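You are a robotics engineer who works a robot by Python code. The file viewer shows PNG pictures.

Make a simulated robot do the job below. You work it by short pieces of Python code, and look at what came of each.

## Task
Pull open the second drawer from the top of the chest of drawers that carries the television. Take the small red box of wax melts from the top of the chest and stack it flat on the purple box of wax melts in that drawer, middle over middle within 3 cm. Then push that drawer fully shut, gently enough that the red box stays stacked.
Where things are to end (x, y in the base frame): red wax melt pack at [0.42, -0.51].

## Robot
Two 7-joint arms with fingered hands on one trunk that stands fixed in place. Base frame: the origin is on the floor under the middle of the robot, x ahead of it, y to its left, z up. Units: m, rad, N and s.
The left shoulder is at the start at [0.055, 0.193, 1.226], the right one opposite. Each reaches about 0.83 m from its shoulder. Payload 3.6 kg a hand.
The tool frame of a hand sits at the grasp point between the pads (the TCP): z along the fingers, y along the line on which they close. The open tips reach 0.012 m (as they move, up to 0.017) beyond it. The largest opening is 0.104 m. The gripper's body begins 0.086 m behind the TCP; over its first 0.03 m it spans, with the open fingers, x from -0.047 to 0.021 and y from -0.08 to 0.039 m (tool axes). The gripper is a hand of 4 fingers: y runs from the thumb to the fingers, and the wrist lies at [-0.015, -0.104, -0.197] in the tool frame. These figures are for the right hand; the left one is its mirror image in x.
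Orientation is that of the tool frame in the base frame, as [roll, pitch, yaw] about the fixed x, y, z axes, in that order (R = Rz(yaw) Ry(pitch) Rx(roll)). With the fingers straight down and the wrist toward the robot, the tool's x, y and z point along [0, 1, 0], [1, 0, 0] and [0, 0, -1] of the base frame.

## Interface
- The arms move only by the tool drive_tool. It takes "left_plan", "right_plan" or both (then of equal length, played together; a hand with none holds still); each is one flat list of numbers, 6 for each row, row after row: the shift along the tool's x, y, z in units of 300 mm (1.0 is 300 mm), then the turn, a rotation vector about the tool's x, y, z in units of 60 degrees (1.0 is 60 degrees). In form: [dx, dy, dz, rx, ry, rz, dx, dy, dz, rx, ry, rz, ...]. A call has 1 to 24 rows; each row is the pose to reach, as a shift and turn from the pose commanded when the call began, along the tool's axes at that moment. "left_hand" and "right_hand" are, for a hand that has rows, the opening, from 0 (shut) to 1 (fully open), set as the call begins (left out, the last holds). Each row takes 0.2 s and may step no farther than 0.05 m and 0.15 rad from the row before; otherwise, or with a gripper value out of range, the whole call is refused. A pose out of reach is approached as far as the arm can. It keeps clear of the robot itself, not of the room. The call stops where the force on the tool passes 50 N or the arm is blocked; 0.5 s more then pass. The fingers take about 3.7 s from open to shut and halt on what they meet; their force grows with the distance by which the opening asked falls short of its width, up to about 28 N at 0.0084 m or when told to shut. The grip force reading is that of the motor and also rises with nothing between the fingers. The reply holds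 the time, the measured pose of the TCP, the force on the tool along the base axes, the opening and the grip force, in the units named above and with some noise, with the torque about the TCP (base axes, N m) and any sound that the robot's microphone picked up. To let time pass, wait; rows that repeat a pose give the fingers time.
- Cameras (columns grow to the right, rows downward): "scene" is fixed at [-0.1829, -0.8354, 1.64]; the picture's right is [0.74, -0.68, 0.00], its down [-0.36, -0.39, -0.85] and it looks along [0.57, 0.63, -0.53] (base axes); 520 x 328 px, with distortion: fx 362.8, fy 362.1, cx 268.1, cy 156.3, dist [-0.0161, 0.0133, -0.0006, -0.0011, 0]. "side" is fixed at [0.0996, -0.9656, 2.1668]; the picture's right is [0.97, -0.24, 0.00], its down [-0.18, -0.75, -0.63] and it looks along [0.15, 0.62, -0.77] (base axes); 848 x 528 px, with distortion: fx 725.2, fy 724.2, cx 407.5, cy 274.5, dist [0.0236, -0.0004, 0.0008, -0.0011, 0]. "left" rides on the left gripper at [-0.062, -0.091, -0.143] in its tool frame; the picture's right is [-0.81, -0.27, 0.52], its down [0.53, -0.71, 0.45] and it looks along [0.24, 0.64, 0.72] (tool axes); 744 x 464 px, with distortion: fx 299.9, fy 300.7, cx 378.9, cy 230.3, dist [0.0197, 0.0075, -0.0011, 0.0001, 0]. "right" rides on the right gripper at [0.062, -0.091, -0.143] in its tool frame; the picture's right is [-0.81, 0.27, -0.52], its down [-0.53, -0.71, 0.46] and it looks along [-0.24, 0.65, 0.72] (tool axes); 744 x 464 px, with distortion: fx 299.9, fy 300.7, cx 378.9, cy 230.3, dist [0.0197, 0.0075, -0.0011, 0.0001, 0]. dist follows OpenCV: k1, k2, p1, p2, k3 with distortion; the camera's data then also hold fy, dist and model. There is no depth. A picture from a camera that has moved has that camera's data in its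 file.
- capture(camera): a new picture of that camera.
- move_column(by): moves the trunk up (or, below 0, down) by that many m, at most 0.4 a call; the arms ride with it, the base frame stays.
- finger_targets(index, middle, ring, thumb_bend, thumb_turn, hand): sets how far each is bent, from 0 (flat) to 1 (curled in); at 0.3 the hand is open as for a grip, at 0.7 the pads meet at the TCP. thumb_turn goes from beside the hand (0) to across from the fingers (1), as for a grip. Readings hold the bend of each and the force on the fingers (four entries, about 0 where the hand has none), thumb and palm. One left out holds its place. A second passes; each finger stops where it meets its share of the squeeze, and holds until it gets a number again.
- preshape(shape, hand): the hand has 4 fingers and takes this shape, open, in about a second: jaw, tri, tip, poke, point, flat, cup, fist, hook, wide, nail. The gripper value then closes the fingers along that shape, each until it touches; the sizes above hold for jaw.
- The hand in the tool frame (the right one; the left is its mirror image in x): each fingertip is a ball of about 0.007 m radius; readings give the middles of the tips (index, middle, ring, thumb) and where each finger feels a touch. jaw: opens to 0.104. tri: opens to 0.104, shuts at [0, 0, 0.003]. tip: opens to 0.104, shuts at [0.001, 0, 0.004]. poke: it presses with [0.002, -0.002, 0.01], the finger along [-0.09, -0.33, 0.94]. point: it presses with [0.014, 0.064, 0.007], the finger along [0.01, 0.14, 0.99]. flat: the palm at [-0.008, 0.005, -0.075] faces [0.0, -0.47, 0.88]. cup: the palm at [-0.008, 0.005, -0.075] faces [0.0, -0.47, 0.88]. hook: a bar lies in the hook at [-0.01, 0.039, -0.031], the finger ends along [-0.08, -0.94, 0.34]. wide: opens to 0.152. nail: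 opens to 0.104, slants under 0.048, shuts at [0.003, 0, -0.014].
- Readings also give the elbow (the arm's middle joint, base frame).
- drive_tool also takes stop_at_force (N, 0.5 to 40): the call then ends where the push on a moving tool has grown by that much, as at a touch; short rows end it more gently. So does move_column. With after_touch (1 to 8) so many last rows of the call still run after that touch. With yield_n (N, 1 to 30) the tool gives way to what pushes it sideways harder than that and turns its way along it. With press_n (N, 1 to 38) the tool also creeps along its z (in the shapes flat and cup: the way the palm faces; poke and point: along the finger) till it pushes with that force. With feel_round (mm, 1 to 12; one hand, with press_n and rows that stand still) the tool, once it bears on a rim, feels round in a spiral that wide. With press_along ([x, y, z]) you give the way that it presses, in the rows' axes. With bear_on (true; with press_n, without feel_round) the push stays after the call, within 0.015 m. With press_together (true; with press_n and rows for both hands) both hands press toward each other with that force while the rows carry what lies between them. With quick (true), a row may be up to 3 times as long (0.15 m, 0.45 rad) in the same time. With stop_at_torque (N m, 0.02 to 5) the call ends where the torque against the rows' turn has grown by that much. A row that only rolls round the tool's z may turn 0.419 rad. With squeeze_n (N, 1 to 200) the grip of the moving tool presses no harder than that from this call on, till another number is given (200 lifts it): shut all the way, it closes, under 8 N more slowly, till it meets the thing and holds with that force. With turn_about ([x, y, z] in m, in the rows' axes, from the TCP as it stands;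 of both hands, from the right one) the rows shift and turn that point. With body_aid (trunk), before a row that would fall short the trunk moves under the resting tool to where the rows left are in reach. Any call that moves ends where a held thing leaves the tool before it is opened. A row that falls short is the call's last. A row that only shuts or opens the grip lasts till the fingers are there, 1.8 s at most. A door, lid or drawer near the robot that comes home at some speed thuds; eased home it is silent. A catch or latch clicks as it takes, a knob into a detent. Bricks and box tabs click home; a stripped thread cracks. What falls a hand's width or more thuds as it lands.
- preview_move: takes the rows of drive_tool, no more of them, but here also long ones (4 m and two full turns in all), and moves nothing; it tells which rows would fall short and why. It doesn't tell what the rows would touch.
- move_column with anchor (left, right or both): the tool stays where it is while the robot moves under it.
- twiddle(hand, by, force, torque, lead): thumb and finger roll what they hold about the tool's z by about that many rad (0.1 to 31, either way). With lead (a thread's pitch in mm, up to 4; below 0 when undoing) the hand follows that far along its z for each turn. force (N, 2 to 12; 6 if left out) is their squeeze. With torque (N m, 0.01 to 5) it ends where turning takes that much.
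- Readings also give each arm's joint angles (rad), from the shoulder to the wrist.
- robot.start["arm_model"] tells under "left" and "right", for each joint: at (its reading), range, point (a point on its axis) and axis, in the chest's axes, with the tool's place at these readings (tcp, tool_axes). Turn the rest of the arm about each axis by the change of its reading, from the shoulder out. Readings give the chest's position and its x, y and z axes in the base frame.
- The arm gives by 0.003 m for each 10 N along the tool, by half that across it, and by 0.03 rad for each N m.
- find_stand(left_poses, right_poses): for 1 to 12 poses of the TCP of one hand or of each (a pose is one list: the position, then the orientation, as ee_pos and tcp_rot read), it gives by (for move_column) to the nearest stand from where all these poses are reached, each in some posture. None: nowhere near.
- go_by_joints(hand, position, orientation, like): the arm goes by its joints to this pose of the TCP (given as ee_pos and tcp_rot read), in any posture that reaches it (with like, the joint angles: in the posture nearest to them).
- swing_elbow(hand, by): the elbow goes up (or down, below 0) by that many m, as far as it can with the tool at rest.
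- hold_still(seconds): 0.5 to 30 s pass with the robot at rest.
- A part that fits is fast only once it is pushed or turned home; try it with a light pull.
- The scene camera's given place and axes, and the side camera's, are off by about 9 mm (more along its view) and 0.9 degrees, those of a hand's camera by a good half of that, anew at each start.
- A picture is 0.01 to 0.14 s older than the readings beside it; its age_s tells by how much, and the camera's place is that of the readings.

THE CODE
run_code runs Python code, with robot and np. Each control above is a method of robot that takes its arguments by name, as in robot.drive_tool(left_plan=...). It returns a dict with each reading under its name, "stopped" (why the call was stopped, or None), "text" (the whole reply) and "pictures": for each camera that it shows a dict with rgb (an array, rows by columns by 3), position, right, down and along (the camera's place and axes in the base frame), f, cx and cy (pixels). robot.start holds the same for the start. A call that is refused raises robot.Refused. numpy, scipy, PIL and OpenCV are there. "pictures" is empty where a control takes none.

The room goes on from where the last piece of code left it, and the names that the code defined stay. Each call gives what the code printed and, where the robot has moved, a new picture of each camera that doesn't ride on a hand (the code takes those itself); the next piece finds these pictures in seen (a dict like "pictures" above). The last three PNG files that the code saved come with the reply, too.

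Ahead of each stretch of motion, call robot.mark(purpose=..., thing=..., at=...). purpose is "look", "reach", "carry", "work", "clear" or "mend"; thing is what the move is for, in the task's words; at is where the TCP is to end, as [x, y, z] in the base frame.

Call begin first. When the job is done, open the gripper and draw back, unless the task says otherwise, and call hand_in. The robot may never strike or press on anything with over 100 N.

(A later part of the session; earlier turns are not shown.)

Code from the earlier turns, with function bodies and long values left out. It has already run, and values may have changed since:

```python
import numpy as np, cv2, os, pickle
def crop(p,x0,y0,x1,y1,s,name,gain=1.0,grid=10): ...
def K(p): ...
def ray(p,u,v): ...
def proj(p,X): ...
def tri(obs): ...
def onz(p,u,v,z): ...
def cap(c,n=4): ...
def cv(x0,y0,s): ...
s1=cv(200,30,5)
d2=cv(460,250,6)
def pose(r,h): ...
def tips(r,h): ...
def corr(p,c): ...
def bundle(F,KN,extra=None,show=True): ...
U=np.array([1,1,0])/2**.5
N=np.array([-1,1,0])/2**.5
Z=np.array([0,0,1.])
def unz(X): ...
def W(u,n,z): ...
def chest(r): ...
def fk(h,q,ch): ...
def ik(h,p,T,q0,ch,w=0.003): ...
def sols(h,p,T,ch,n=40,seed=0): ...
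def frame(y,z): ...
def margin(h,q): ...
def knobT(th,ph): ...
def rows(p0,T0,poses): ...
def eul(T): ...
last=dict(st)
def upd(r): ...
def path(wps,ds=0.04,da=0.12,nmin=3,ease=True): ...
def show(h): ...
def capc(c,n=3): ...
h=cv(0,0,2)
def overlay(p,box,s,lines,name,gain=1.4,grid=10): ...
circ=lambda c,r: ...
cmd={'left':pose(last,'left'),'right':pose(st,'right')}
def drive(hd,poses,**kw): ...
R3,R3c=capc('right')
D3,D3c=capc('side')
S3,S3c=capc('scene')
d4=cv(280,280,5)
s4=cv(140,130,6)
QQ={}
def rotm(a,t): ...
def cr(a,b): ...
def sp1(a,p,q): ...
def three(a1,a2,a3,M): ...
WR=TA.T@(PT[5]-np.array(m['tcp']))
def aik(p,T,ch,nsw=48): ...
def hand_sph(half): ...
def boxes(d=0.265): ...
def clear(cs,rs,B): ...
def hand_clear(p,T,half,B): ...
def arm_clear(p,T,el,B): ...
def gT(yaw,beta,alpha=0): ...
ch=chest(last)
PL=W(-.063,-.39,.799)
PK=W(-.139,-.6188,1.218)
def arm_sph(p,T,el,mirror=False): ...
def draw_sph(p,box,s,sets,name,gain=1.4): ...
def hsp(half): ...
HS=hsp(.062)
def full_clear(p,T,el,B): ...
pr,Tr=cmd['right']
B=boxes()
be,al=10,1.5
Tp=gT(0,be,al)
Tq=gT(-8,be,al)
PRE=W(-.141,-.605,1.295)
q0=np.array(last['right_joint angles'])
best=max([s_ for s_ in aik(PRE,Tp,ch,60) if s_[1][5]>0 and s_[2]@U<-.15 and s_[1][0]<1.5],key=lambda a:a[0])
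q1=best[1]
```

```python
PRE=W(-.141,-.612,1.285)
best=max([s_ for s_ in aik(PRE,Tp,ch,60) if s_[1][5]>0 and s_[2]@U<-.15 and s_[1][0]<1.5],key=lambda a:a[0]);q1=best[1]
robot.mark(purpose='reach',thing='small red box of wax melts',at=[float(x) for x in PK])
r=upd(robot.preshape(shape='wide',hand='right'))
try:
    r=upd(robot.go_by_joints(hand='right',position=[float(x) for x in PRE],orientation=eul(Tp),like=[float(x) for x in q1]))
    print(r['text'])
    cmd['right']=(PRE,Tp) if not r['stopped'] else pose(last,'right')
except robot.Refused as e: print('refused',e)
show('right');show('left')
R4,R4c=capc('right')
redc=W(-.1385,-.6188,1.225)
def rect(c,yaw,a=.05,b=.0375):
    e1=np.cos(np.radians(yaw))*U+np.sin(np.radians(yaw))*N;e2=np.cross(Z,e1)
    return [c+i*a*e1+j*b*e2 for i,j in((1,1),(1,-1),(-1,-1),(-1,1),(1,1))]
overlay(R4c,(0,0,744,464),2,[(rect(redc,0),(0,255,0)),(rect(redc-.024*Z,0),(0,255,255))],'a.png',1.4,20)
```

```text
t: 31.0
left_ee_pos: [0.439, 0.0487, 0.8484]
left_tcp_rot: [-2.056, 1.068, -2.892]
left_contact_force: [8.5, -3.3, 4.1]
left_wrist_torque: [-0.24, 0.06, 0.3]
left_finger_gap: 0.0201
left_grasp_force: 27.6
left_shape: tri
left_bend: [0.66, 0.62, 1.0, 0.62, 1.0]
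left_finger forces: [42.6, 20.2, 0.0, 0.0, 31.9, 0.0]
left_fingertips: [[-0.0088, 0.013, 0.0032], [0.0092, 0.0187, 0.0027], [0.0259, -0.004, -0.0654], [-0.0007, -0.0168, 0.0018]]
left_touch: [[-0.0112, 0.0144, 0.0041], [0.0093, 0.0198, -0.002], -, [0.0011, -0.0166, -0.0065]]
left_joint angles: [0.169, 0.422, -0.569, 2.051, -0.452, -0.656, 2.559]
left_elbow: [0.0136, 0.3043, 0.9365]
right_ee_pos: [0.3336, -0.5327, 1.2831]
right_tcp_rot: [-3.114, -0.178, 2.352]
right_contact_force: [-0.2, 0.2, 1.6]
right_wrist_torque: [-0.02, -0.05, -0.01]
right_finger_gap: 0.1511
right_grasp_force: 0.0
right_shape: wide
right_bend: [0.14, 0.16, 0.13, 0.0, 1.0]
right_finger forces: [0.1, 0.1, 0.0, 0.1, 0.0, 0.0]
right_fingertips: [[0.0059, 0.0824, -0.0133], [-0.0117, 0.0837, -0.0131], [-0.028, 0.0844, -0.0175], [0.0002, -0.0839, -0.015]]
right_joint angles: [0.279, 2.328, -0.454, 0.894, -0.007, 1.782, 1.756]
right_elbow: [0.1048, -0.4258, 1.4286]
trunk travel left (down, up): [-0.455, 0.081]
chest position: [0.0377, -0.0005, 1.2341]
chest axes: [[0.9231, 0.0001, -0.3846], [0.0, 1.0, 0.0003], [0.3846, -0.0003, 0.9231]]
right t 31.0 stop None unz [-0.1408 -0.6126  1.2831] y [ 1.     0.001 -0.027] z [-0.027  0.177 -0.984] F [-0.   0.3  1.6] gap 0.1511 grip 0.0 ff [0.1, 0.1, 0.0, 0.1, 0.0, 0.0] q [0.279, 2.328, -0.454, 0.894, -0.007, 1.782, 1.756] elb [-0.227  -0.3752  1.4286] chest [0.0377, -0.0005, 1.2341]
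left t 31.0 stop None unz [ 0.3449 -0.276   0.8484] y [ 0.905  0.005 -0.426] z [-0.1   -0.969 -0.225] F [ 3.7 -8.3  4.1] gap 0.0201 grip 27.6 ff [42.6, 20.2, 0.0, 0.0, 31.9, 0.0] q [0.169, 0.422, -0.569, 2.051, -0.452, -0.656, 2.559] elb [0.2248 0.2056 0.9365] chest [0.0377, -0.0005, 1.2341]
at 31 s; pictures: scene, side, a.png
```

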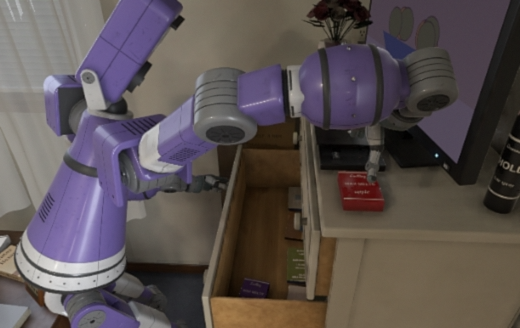

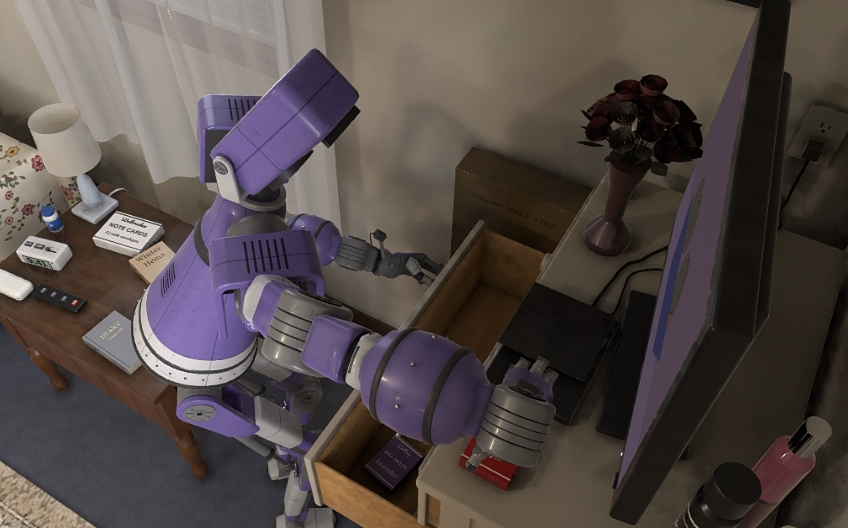

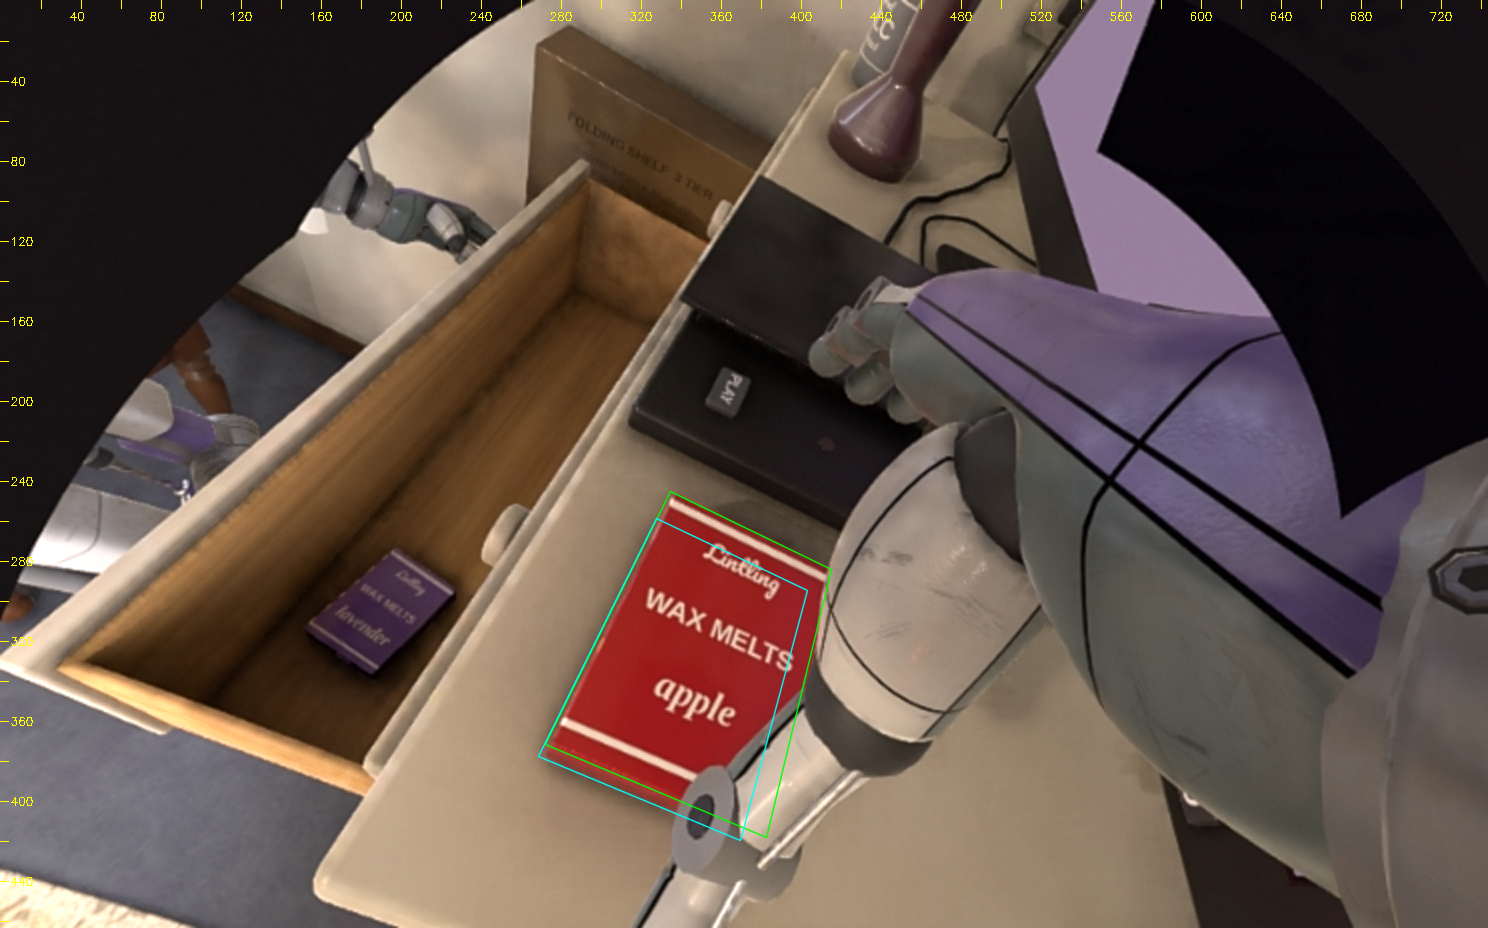

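```python
PK=W(-.1398,-.6135,1.220)
robot.mark(purpose='reach',thing='small red box of wax melts',at=[float(x) for x in PK])
r=drive('right',path([cmd['right'],(PK,Tp)],ds=0.012,ease=False),right_hand=0.76,stop_at_force=4)
print(last['right_fingertips'],[unz(t) for t in tips(last,'right')],last.get('right_touch'))
if not r['stopped'] and max(last['right_finger forces'])<0.8:
    r=upd(robot.drive_tool(right_plan=[0.]*6,right_hand=0.0,squeeze_n=9));show('right')
    print(last['right_fingertips'],[unz(t) for t in tips(last,'right')],last.get('right_touch'))
R5,R5c=capc('right')
overlay(R5c,(0,0,744,464),2,[(rect(redc,0),(0,255,0))],'a.png',1.4,20)
S5,S5c=capc('scene');crop(S5,300,100,460,240,7,'b.png',1.6)
```

```text
right t 34.1 stop None unz [-0.1401 -0.6134  1.2207] y [ 1.     0.001 -0.027] z [-0.027  0.177 -0.984] F [-0.3 -0.3 -0.4] gap 0.1144 grip 0.1 ff [0.1, 0.0, 0.0, 0.1, 0.0, 0.0] q [0.356, 2.279, -0.532, 1.108, -0.058, 1.59, 1.705] elb [-0.2476 -0.3744  1.4184] chest [0.0376, -0.0005, 1.2341]
[[0.0059, 0.0644, 0.0002], [-0.0108, 0.0645, 0.0013], [-0.028, 0.0654, -0.0032], [0.0, -0.0651, -0.0015]] [array([-0.0757, -0.6075,  1.2198]), array([-0.0757, -0.6238,  1.2158]), array([-0.0747, -0.6415,  1.2171]), array([-0.2051, -0.6137,  1.2239])] None
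right t 35.6 stop None unz [-0.1399 -0.6133  1.2219] y [ 1.     0.001 -0.026] z [-0.026  0.176 -0.984] F [1.3 0.1 1.8] gap 0.098 grip 9.2 ff [7.2, 3.9, 0.8, 0.1, 10.5, 0.1] q [0.354, 2.279, -0.531, 1.107, -0.056, 1.592, 1.705] elb [-0.2476 -0.3744  1.4184] chest [0.0377, -0.0003, 1.2341]
[[0.0059, 0.0558, 0.0041], [-0.0107, 0.0545, 0.0043], [-0.0281, 0.0542, 0.0003], [-0.0001, -0.0582, 0.0016]] [array([-0.0842, -0.6067,  1.2174]), array([-0.0856, -0.623 ,  1.2144]), array([-0.0859, -0.6408,  1.2152]), array([-0.1982, -0.6132,  1.2218])] [[0.0061, 0.0484, -0.0037], [-0.0109, 0.0482, 0.0044], [-0.0281, 0.0483, 0.0004], [-0.0002, -0.0508, -0.0017]]
at 36 s; pictures: scene, side, a.png, b.png
```

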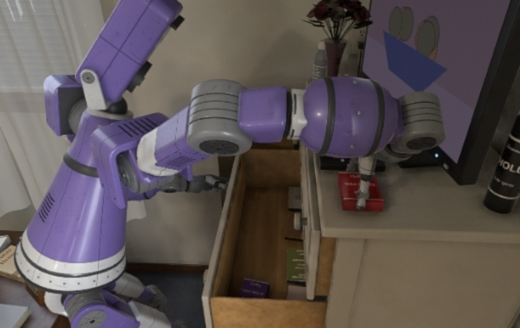

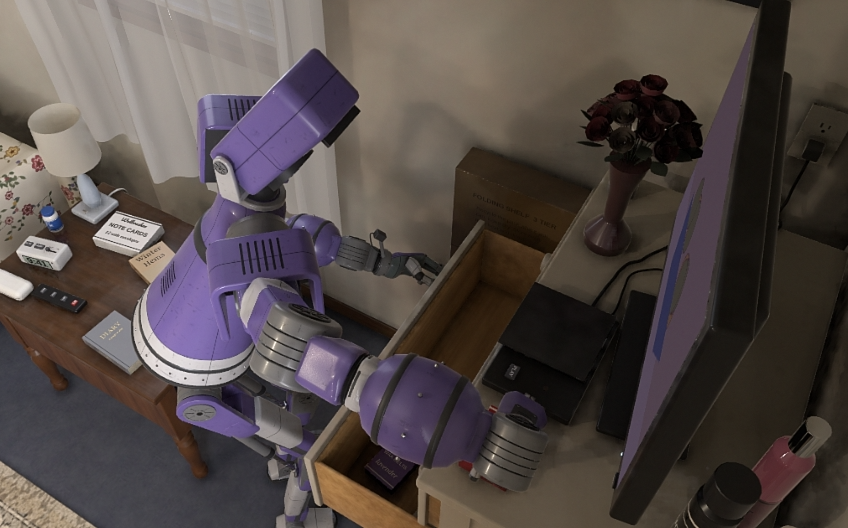

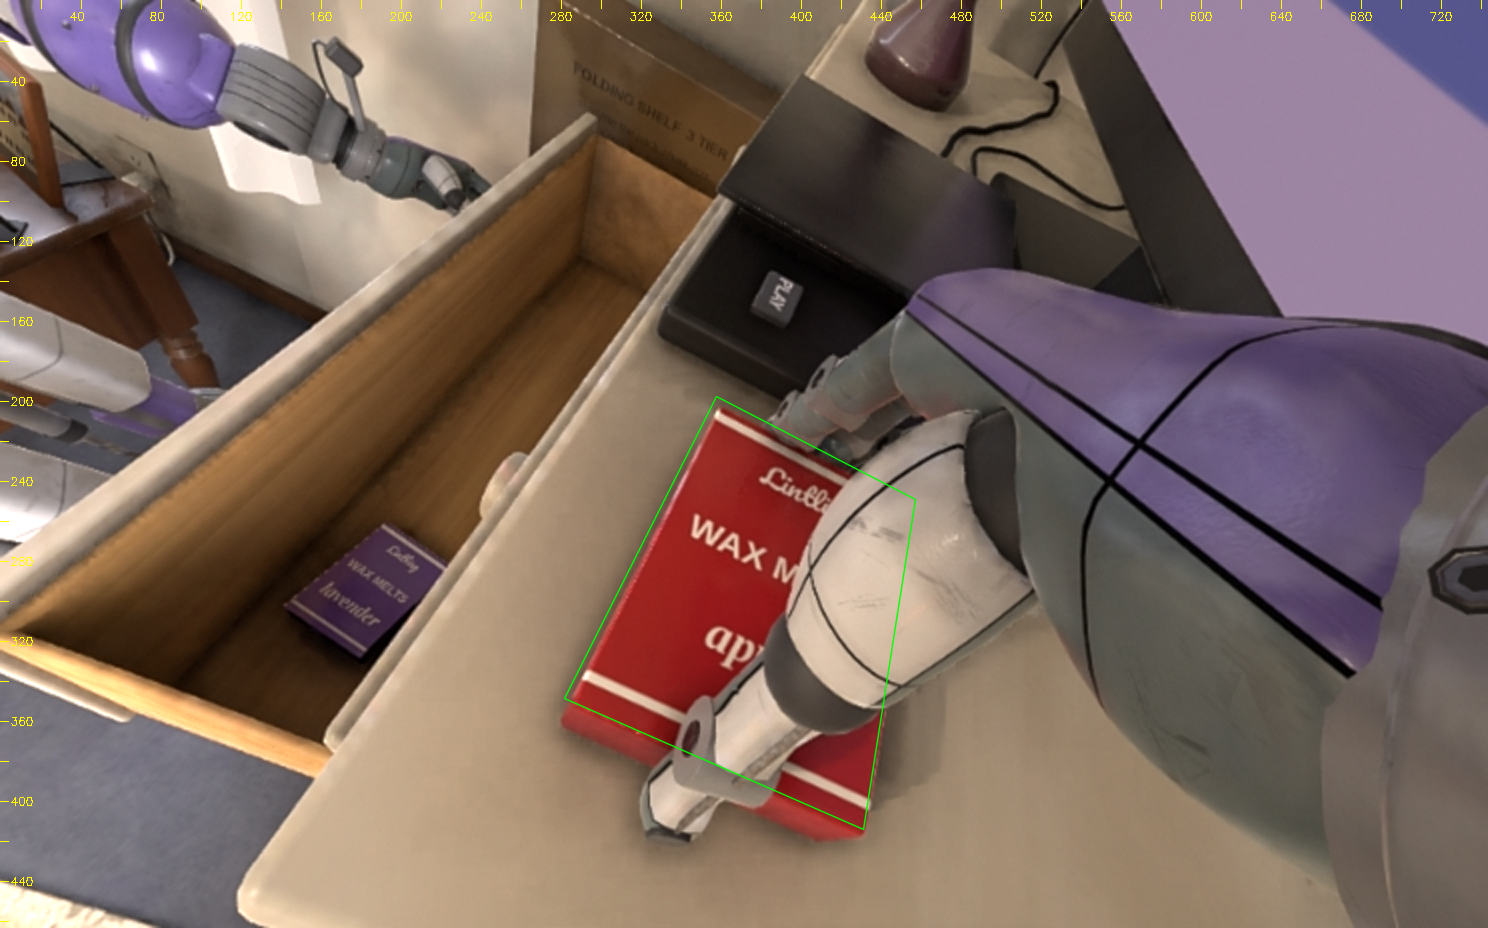

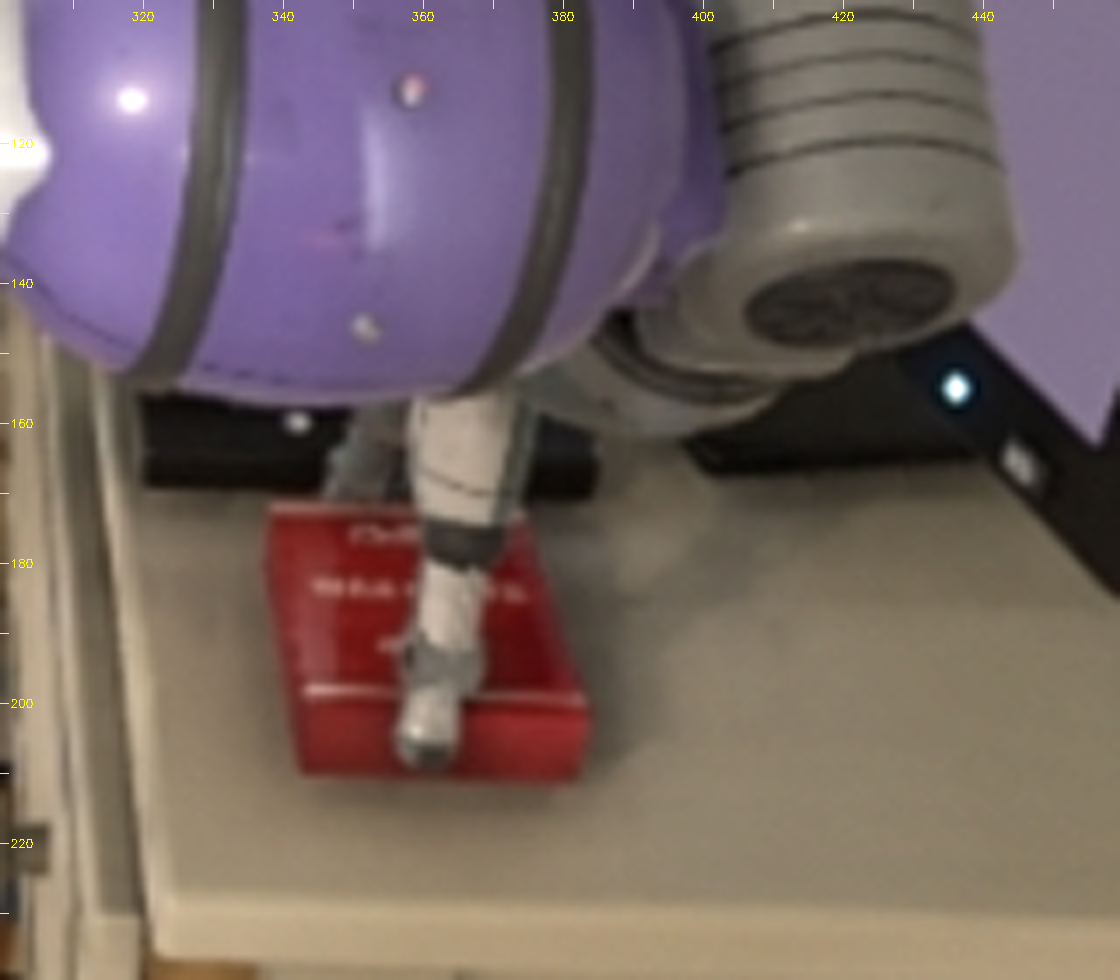

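```python
al=0.5;Tp=gT(-0.8,be,al);PK=W(-.1400,-.6135,1.2166)
robot.mark(purpose='mend',thing='small red box of wax melts: seat the grip lower',at=[float(x) for x in PK])
p0,T0=cmd['right']
r=drive('right',[(p0*.8+PK*.2,T0),(p0*.3+PK*.7,Tp),(PK,Tp)],right_hand=0.70)
print([unz(t) for t in tips(last,'right')],last.get('right_touch'))
r=upd(robot.drive_tool(right_plan=[0.]*6,right_hand=0.0,squeeze_n=9));show('right')
print(last['right_fingertips'],[unz(t) for t in tips(last,'right')],last.get('right_touch'))
R5,R5c=capc('right');PKm,TKm=pose(last,'right')
overlay(R5c,(240,170,480,440),4,[(rect(redc,0),(0,255,0))],'a.png',1.4,10)
S5,S5c=capc('scene');crop(S5,300,100,460,240,7,'b.png',1.6)
crop(R4,130,255,250,355,10,'c.png',2.2)
```

```text
right t 38.3 stop None unz [-0.1415 -0.6138  1.2168] y [ 1.    -0.01  -0.006] z [-0.005  0.17  -0.985] F [-0.1 -0.4  0.2] gap 0.1061 grip 0.1 ff [0.1, 0.0, 0.0, 0.0, 0.1, 0.0] q [0.379, 2.267, -0.548, 1.122, -0.054, 1.567, 1.702] elb [-0.2548 -0.3729  1.4172] chest [0.0376, -0.0006, 1.2341]
[array([-0.0825, -0.6075,  1.2146]), array([-0.0838, -0.6244,  1.2111]), array([-0.0831, -0.6426,  1.2124]), array([-0.2037, -0.6127,  1.217 ])] [[0.0061, 0.0484, -0.0037], [-0.0109, 0.0482, 0.0044], [-0.0281, 0.0483, 0.0004], [-0.0002, -0.0508, -0.0017]]
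right t 39.6 stop None unz [-0.1399 -0.6134  1.2183] y [ 1.    -0.013 -0.001] z [ 0.002  0.17  -0.985] F [ 2.1 -0.1  3.5] gap 0.0981 grip 9.5 ff [11.3, 3.1, 0.6, 0.0, 12.5, 0.1] q [0.379, 2.267, -0.546, 1.119, -0.051, 1.571, 1.703] elb [-0.2548 -0.3729  1.4172] chest [0.0376, -0.0002, 1.2341]
[[0.0062, 0.0554, 0.0039], [-0.0109, 0.0511, 0.0042], [-0.0273, 0.0519, -0.0003], [0.0, -0.0623, 0.0008]] [array([-0.0845, -0.6074,  1.2155]), array([-0.089 , -0.6241,  1.2123]), array([-0.0884, -0.641 ,  1.2139]), array([-0.2022, -0.6125,  1.2175])] [[0.007, 0.0463, -0.0054], [-0.011, 0.0458, 0.0036], [-0.0273, 0.0461, 0.0], [0.0005, -0.0531, -0.0065]]
at 40 s; pictures: scene, side, a.png, b.png, c.png
```

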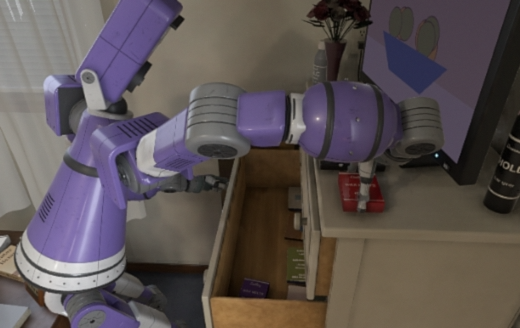

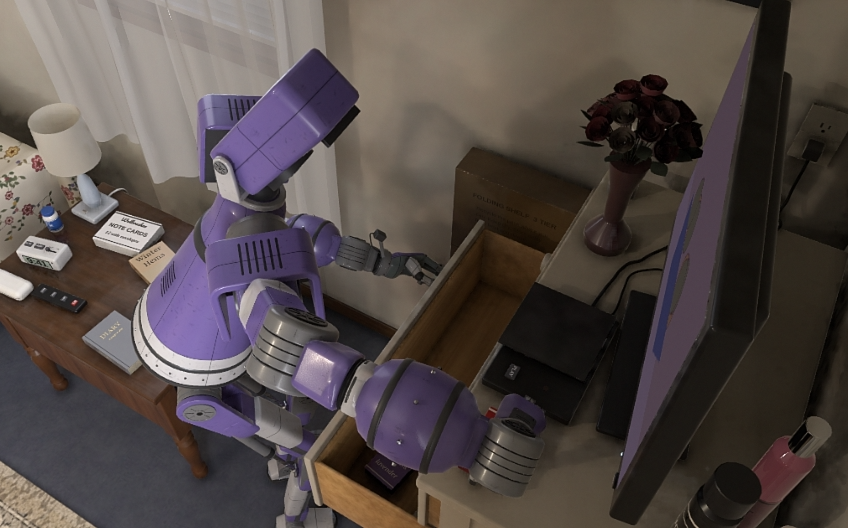

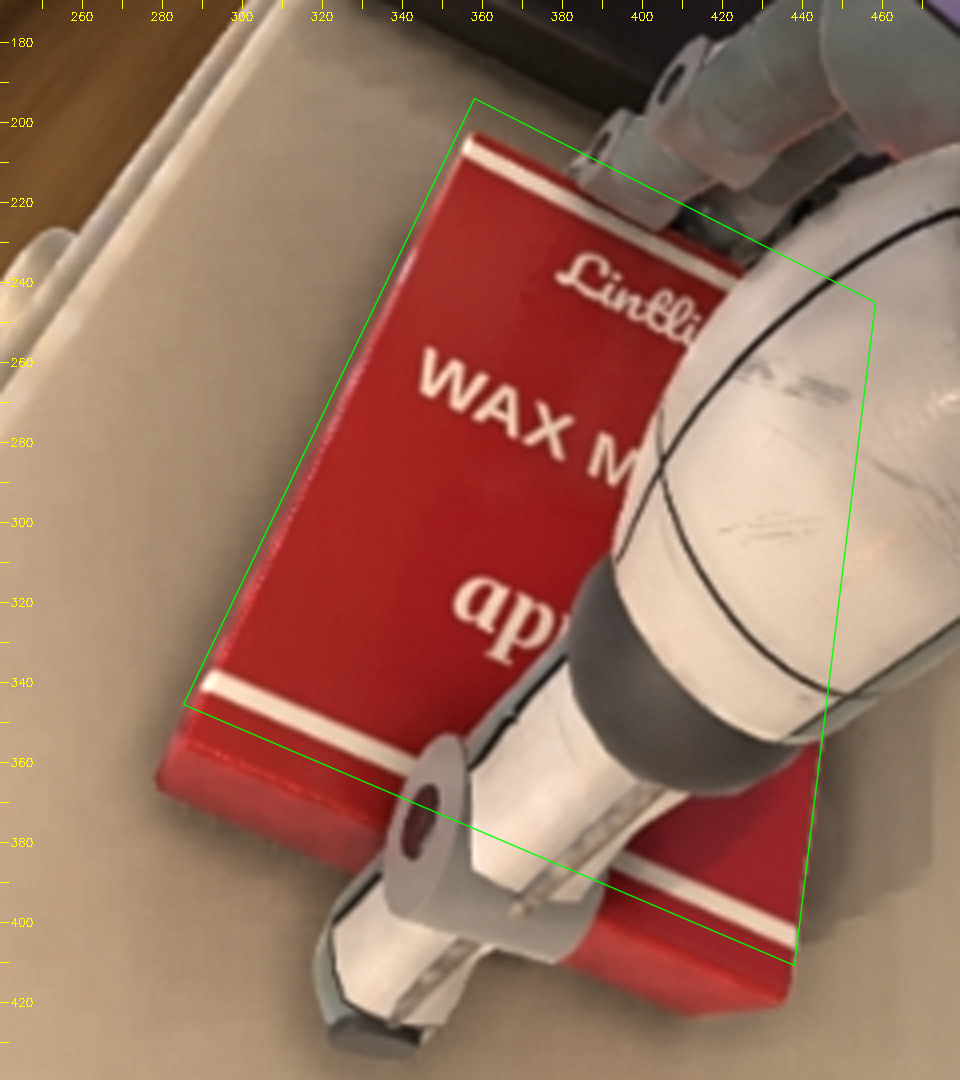

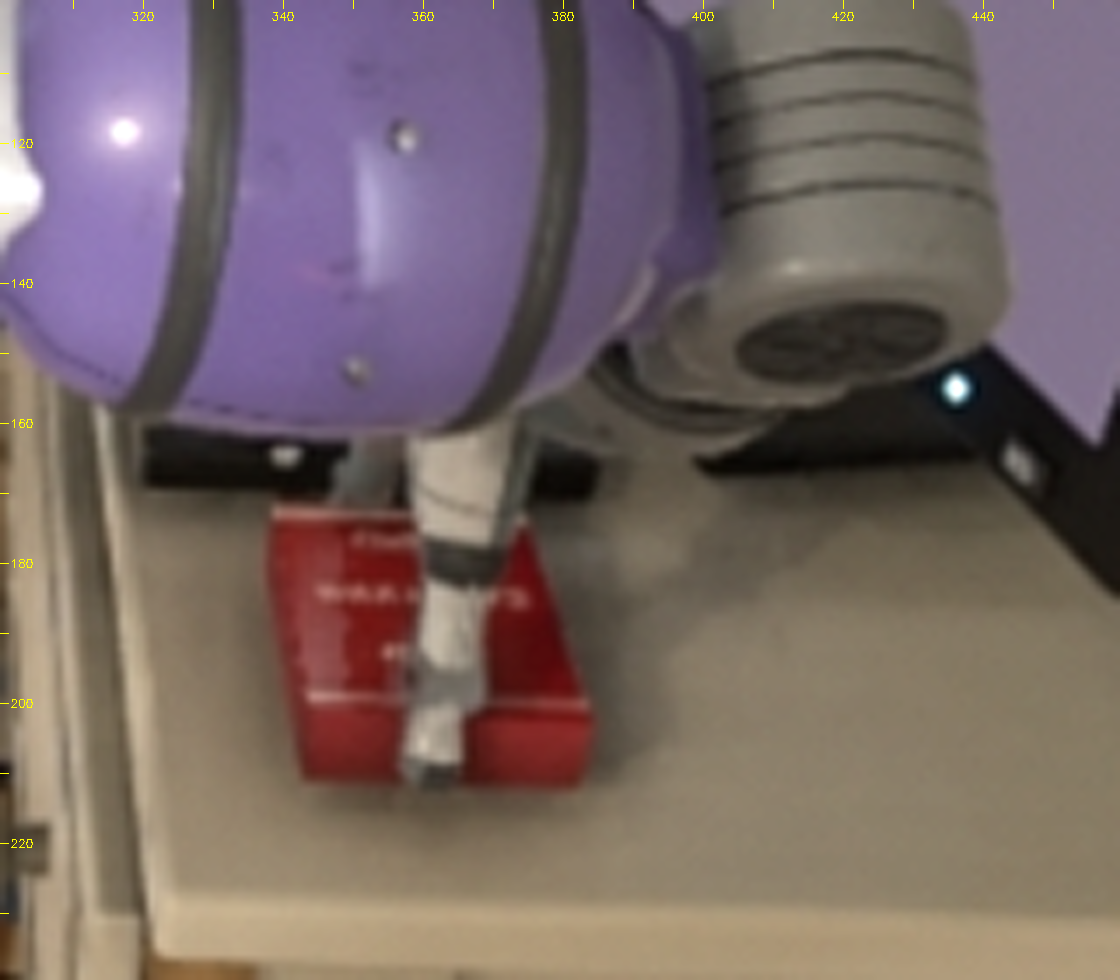

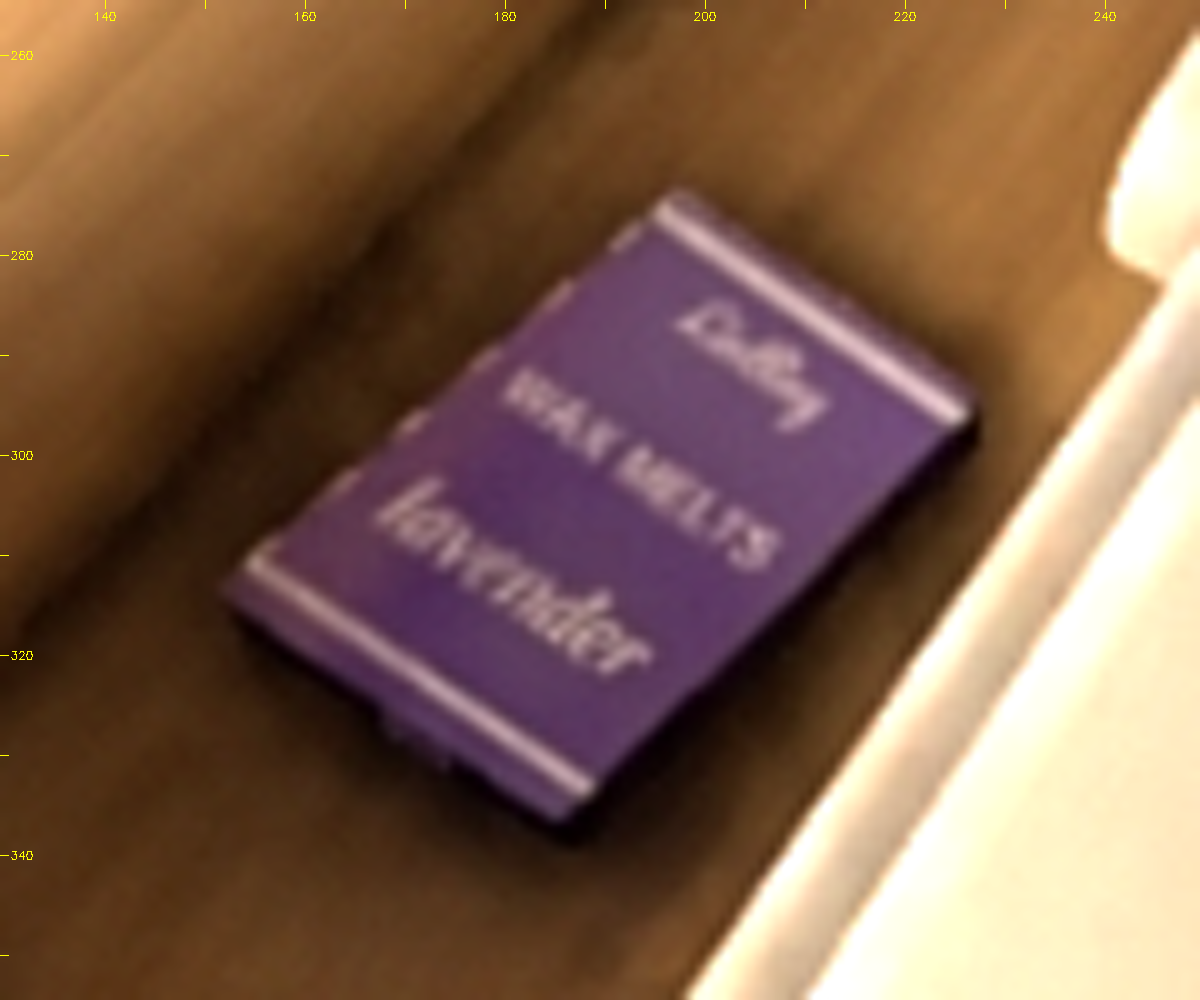

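```python
robot.mark(purpose='carry',thing='small red box of wax melts',at=[float(x) for x in W(-.058,-.386,.799)])
p0,T0=cmd['right']
r=drive('right',[(p0+z*Z+n*N,T0) for z,n in((.003,0),(.008,0),(.014,.002),(.019,.006),(.022,.012))])
print(last['right_fingertips'],last.get('right_touch'))
R6,R6c=capc('right');crop(R6,240,170,480,440,4,'a.png',1.4,10)
S6,S6c=capc('scene');crop(S6,300,100,460,240,7,'b.png',1.6)
```

```text
right t 41.1 stop None unz [-0.1397 -0.6022  1.238 ] y [ 1.    -0.013 -0.006] z [-0.004  0.17  -0.985] F [ 0.2  0.6 -0.7] gap 0.1 grip 9.5 ff [9.2, 3.0, 1.1, 0.0, 13.1, 0.0] q [0.422, 2.309, -0.559, 1.147, -0.045, 1.592, 1.73] elb [-0.2557 -0.3605  1.4249] chest [0.0375, -0.0005, 1.2341]
[[0.0062, 0.0554, 0.0039], [-0.0122, 0.0518, 0.0036], [-0.0273, 0.0519, -0.0003], [-0.0004, -0.061, 0.001]] [[0.0056, 0.046, -0.0051], [-0.0121, 0.0463, 0.004], [-0.0268, 0.0457, 0.0], [-0.0001, -0.0529, -0.0072]]
at 41 s; pictures: scene, side, a.png, b.png
```

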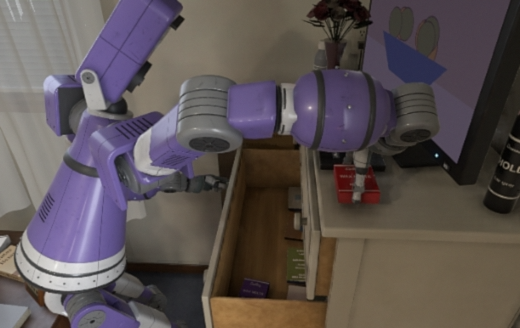

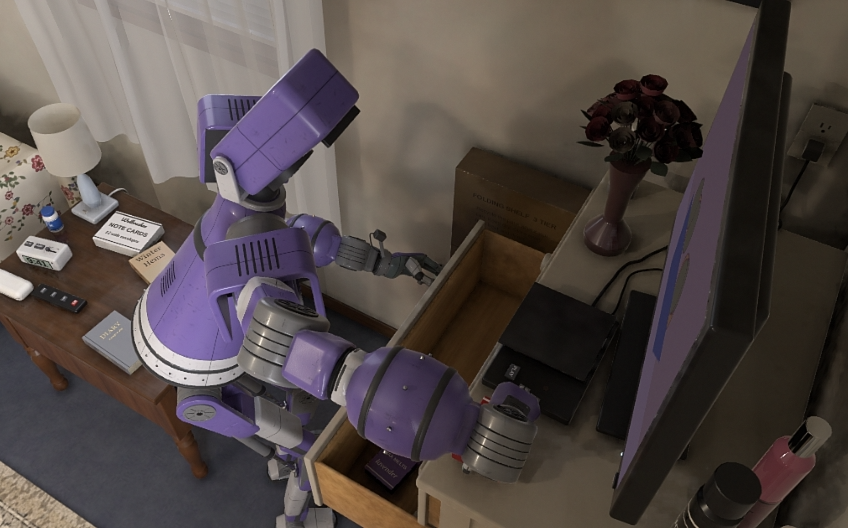

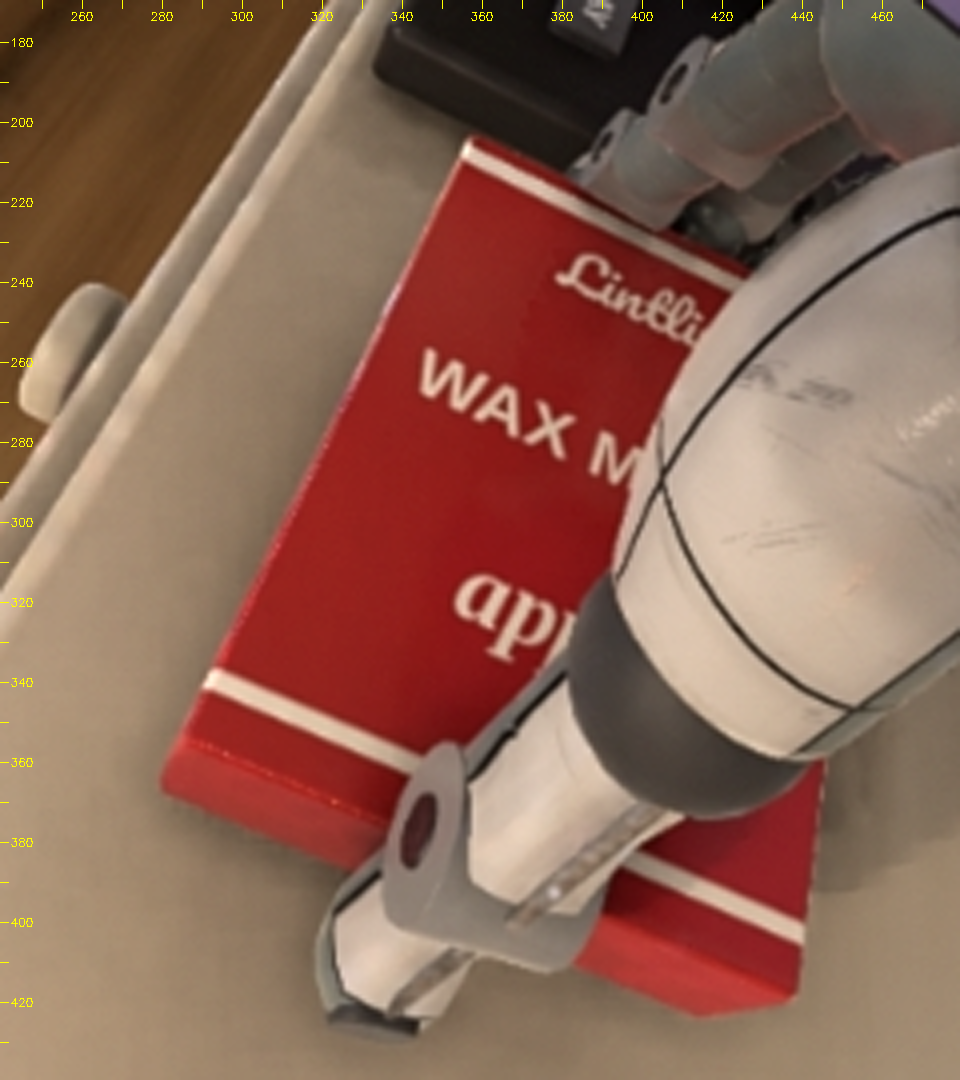

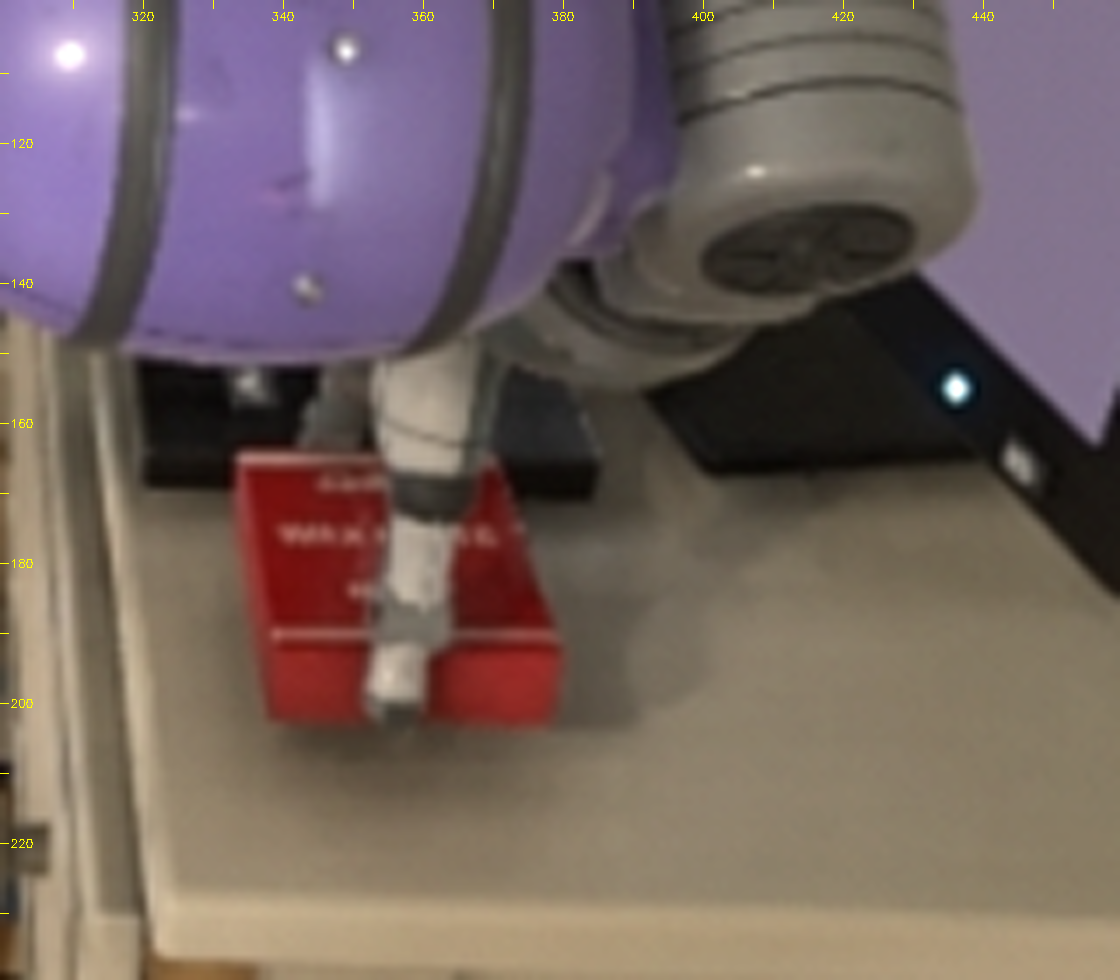

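```python
r5=cv(130,255,10);r6=cv(100,330,6)
Q2={'p_fl':[(R3c,*r6(495,334)),(D3c,*d4(578,779)),(S3c,*s4(627,892)),(R4c,*r5(655,205))],
'p_fr':[(R3c,*r6(748,279)),(D3c,*d4(712,884)),(S3c,*s4(777,920)),(R4c,*r5(968,418))],
'p_nl':[(R3c,*r6(480,649)),(D3c,*d4(432,927)),(R4c,*r5(247,562))],
'p_nr':[(R3c,*r6(754,567)),(D3c,*d4(569,1042)),(R4c,*r5(595,792))]}
for k,o in Q2.items():
    X,e=tri(o);QQ[k]=X;print(k,unz(X),e)
PU=np.mean([QQ[k] for k in Q2],0);ax=QQ['p_fl']+QQ['p_fr']-QQ['p_nl']-QQ['p_nr'];print(unz(PU),np.degrees(np.arctan2(ax@N,ax@U)))
for yaw in(-4,-7,-10):
  for off in((0,0),(.004,-.002)):
    T=gT(yaw,be,al);p=PU+W(.0035+off[0],.0058+off[1],.0173)
    ss=[full_clear(p,T,el,B) for mg,q,el in aik(p,T,ch,30) if el@U<-.23 and el[2]>1.1]
    print(yaw,off,unz(p),ss[0][0],min(s_[1] for s_ in ss))
Tq=gT(-6,be,al);PL=PU+W(.0035+.003,.0058-.002,.0173)
wps=[cmd['right'],(W(-.14,-.50,1.238),Tp),(W(-.14,-.44,1.195),Tp),(W(-.135,-.42,1.12),Tp),(W(-.115,-.407,1.045),gT(-2,be,al)),(W(-.08,-.395,.975),gT(-3,be,al)),(PL+.09*Z,Tq)]
pp=path(wps,ds=0.024);print(len(pp))
for p,T in pp:
    ss=[s_ for s_ in aik(p,T,ch,40) if s_[2]@U<-.1 and s_[1][5]>0 and abs(s_[1][0])<1.6 and s_[1][2]<0]
    b_=max(ss,key=lambda a:a[0]-.05*abs(a[1][4]));print(unz(p),round(b_[0],2),b_[1].round(2),full_clear(p,T,b_[2],B),clear(np.array(rect(p+W(-.0035,-.0058,-.0173),0)),0,B))
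print(robot.preview_move(right_plan=rows(*cmd['right'],pp[1::2]+[pp[-1],(PL,Tq)]))['text'])
```

```text
p_fl [-0.0125 -0.3612  0.781 ] [[-0.5, -0.0], [-0.1, -0.5], [0.4, -0.1], [-0.4, 0.6]]
p_fr [-0.0262 -0.4348  0.7819] [[-0.1, -0.4], [0.3, 0.2], [0.1, -0.2], [-0.8, 0.2]]
p_nl [-0.0991 -0.3455  0.7815] [[-0.1, -0.3], [0.3, -0.3], [-0.7, 0.6]]
p_nr [-0.1131 -0.4194  0.7834] [[0.1, -0.6], [0.4, -0.3], [-1.1, 0.8]]
[-0.0627 -0.3902  0.7819] -10.16494446115683
-4 (0, 0) [-0.0592 -0.3844  0.7992] (0.0185, 'panel', 0) (0.0174, 'd1', 51)
-4 (0.004, -0.002) [-0.0552 -0.3864  0.7992] (0.0204, 'panel', 0) (0.0193, 'swall', 8)
-7 (0, 0) [-0.0592 -0.3844  0.7992] (0.0139, 'panel', 0) (0.0176, 'swall', 47)
-7 (0.004, -0.002) [-0.0552 -0.3864  0.7992] (0.0158, 'panel', 0) (0.019, 'swall', 8)
-10 (0, 0) [-0.0592 -0.3844  0.7992] (0.0096, 'panel', 0) (0.017, 'swall', 47)
-10 (0.004, -0.002) [-0.0552 -0.3864  0.7992] (0.0114, 'panel', 0) (0.0185, 'swall', 44)
22
[-0.14   -0.5907  1.2386] 0.4 [ 0.63  2.15 -0.4   1.21 -0.35  1.61  1.95] ((0.0318, 'dvd', 38), (0.0869, 'tv', 12)) (0.0203, 'top', 0)
[-0.14   -0.5698  1.2386] 0.4 [ 0.81  2.11 -0.44  1.33 -0.45  1.61  2.06] ((0.0318, 'dvd', 38), (0.1088, 'tv', 13)) (0.0203, 'top', 1)
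[-0.14   -0.5448  1.2384] 0.4 [ 0.93  2.17 -0.53  1.46 -0.43  1.56  2.08] ((0.0317, 'dvd', 38), (0.1314, 'tv', 13)) (0.0201, 'chest', 1)
[-0.14   -0.5211  1.2382] 0.42 [ 1.12  2.13 -0.58  1.57 -0.52  1.58  2.2 ] ((0.0315, 'dvd', 38), (0.1501, 'tv', 14)) (0.0199, 'top', 1)
[-0.14   -0.4986  1.238 ] 0.38 [ 1.2   2.19 -0.63  1.67 -0.5   1.56  2.22] ((0.0318, 'dvd', 38), (0.17, 'tv', 14)) (0.0197, 'top', 1)
[-0.14   -0.4755  1.2299] 0.42 [ 1.42  2.15 -0.71  1.78 -0.59  1.59  2.35] ((0.0358, 'dvd', 38), (0.169, 'top', 50)) (0.0242, 'top', 1)
[-0.14   -0.4539  1.2129] 0.37 [ 1.52  2.19 -0.8   1.89 -0.6   1.55  2.36] ((0.0467, 'dvd', 38), (0.1644, 'top', 2)) (0.0371, 'd1', 1)
[-0.14   -0.4395  1.1941] 0.34 [ 1.59  2.23 -0.89  1.98 -0.62  1.51  2.36] ((0.0552, 'd1', 38), (0.1491, 'top', 2)) (0.0402, 'd1', 1)
[-0.1393 -0.4315  1.1728] 0.24 [ 1.49  2.33 -0.95  2.04 -0.56  1.39  2.23] ((0.0499, 'd1', 38), (0.1317, 'top', 5)) (0.0472, 'd1', 1)
[-0.1376 -0.4256  1.1479] 0.23 [ 1.53  2.33 -1.03  2.1  -0.6   1.34  2.22] ((0.0488, 'd1', 37), (0.1105, 'top', 5)) (0.0531, 'd1', 1)
[-0.1353 -0.4206  1.1228] 0.23 [ 1.56  2.34 -1.12  2.15 -0.65  1.28  2.2 ] ((0.0468, 'd1', 36), (0.0909, 'top', 5)) (0.0403, 'k1', 1)
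[-0.1315 -0.416   1.0992] 0.23 [ 1.58  2.34 -1.2   2.2  -0.69  1.21  2.19] ((0.044, 'd1', 25), (0.0746, 'top', 8)) (0.0358, 'k1', 1)
[-0.1252 -0.412   1.0756] 0.24 [ 1.59  2.33 -1.28  2.24 -0.74  1.14  2.19] ((0.0388, 'k1', 38), (0.0615, 'top', 8)) (0.0397, 'k1', 1)
[-0.1176 -0.4083  1.0524] 0.24 [ 1.59  2.31 -1.35  2.28 -0.79  1.06  2.19] ((0.0362, 'k1', 37), (0.0522, 'top', 11)) (0.0437, 'k1', 1)
[-0.1086 -0.4043  1.0302] 0.2 [ 1.17  2.35 -1.27  2.31 -0.54  0.78  1.9 ] ((0.0342, 'k1', 36), (0.0506, 'd1', 11)) (0.0546, 'k1', 1)
[-0.0969 -0.4004  1.0088] 0.17 [ 0.74  2.4  -1.17  2.34 -0.06  0.58  1.41] ((0.0319, 'k1', 25), (0.05, 'd1', 9)) (0.0683, 'swall', 2)
[-0.0852 -0.3967  0.9873] 0.16 [ 0.64  2.34 -1.14  2.36  0.04  0.48  1.3 ] ((0.0337, 'k1', 24), (0.0424, 'd1', 12)) (0.0591, 'swall', 3)
[-0.0764 -0.3937  0.9649] 0.15 [ 0.55  2.29 -1.11  2.36  0.18  0.4   1.16] ((0.0367, 'k1', 24), (0.042, 'd1', 12)) (0.0467, 'fwall', 3)
[-0.0689 -0.3911  0.9419] 0.15 [ 0.66  2.16 -1.18  2.36 -0.14  0.31  1.44] ((0.039, 'k1', 23), (0.0487, 'd1', 12)) (0.0414, 'fwall', 0)
[-0.0624 -0.3887  0.9183] 0.17 [ 0.57  2.09 -1.14  2.35  0.01  0.23  1.27] ((0.0441, 'k1', 23), (0.0506, 'd1', 12)) (0.039, 'fwall', 0)
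[-0.058  -0.3871  0.899 ] 0.18 [ 0.48  2.04 -1.11  2.33  0.21  0.18  1.07] ((0.0469, 'k1', 11), (0.0521, 'd1', 12)) (0.0374, 'fwall', 0)
[-0.0562 -0.3864  0.8892] 0.2 [ 0.44  2.01 -1.09  2.32  0.33  0.16  0.94] ((0.0478, 'k1', 11), (0.053, 'd1', 12)) (0.0367, 'fwall', 3)
every row is in reach
right fingertips at the last pose, as now bent (base frame): [[0.272, -0.273, 0.796], [0.281, -0.289, 0.793], [0.291, -0.301, 0.794], [0.186, -0.351, 0.799]]
at 41 s; pictures: scene, side
```

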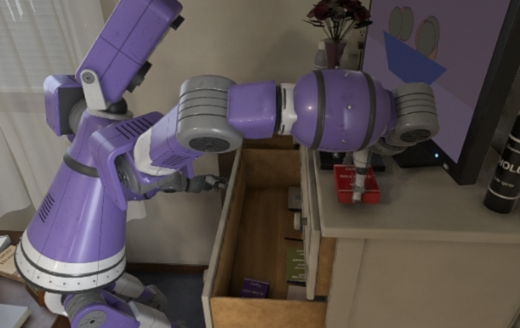

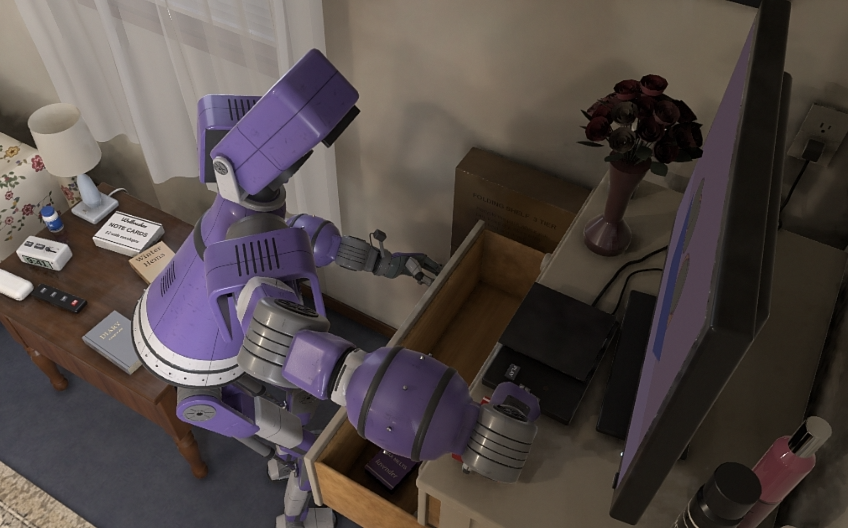

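```python
robot.mark(purpose='carry',thing='small red box of wax melts onto the purple box',at=[float(x) for x in PL])
r=drive('right',pp);show('left');print(last['right_fingertips'],r.get('right_touch'))
p,T=pose(last,'right');el=fk('right',last['right_joint angles'],chest(last))[2][3];print(full_clear(p,T,el,B))
R7,R7c=capc('right');overlay(R7c,(0,0,744,464),2,[(rect(PU,-10.2),(0,255,0))],'a.png',1.5,20)
S7,S7c=capc('scene');crop(S7,160,110,360,328,5,'b.png',1.6)
crop(R7,240,170,480,440,4,'c.png',1.4,10)
```

```text
right t 45.9 stop None unz [-0.0556 -0.3844  0.8883] y [ 0.994 -0.106 -0.012] z [ 0.007  0.177 -0.984] F [-0.7  1.1 -0.3] gap 0.1002 grip 9.1 ff [8.9, 2.9, 0.7, 0.0, 12.6, 0.1] q [1.025, 1.932, -1.499, 2.314, -1.0, 0.255, 2.201] elb [-0.3441 -0.3536  1.2959] chest [0.0374, -0.0006, 1.2346]
left t 45.9 stop None unz [ 0.3451 -0.2754  0.8482] y [ 0.905  0.007 -0.425] z [-0.099 -0.969 -0.226] F [ 2.3 -7.1  4.5] gap 0.02 grip 27.9 ff [43.7, 20.1, 0.1, 0.0, 32.7, 0.0] q [0.166, 0.421, -0.569, 2.051, -0.454, -0.656, 2.56] elb [0.2248 0.2056 0.9365] chest [0.0374, -0.0006, 1.2346]
[[0.0062, 0.0554, 0.0039], [-0.011, 0.0523, 0.0042], [-0.0273, 0.0519, 0.0019], [-0.0001, -0.0598, 0.001]] [[0.0057, 0.0463, -0.0051], [-0.011, 0.0462, 0.0044], [-0.0267, 0.0458, 0.0004], [0.0004, -0.0525, -0.0074]]
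((0.0489, 'k1', 11), (0.0609, 'd1', 14))
at 46 s; pictures: scene, side, a.png, b.png, c.png
```

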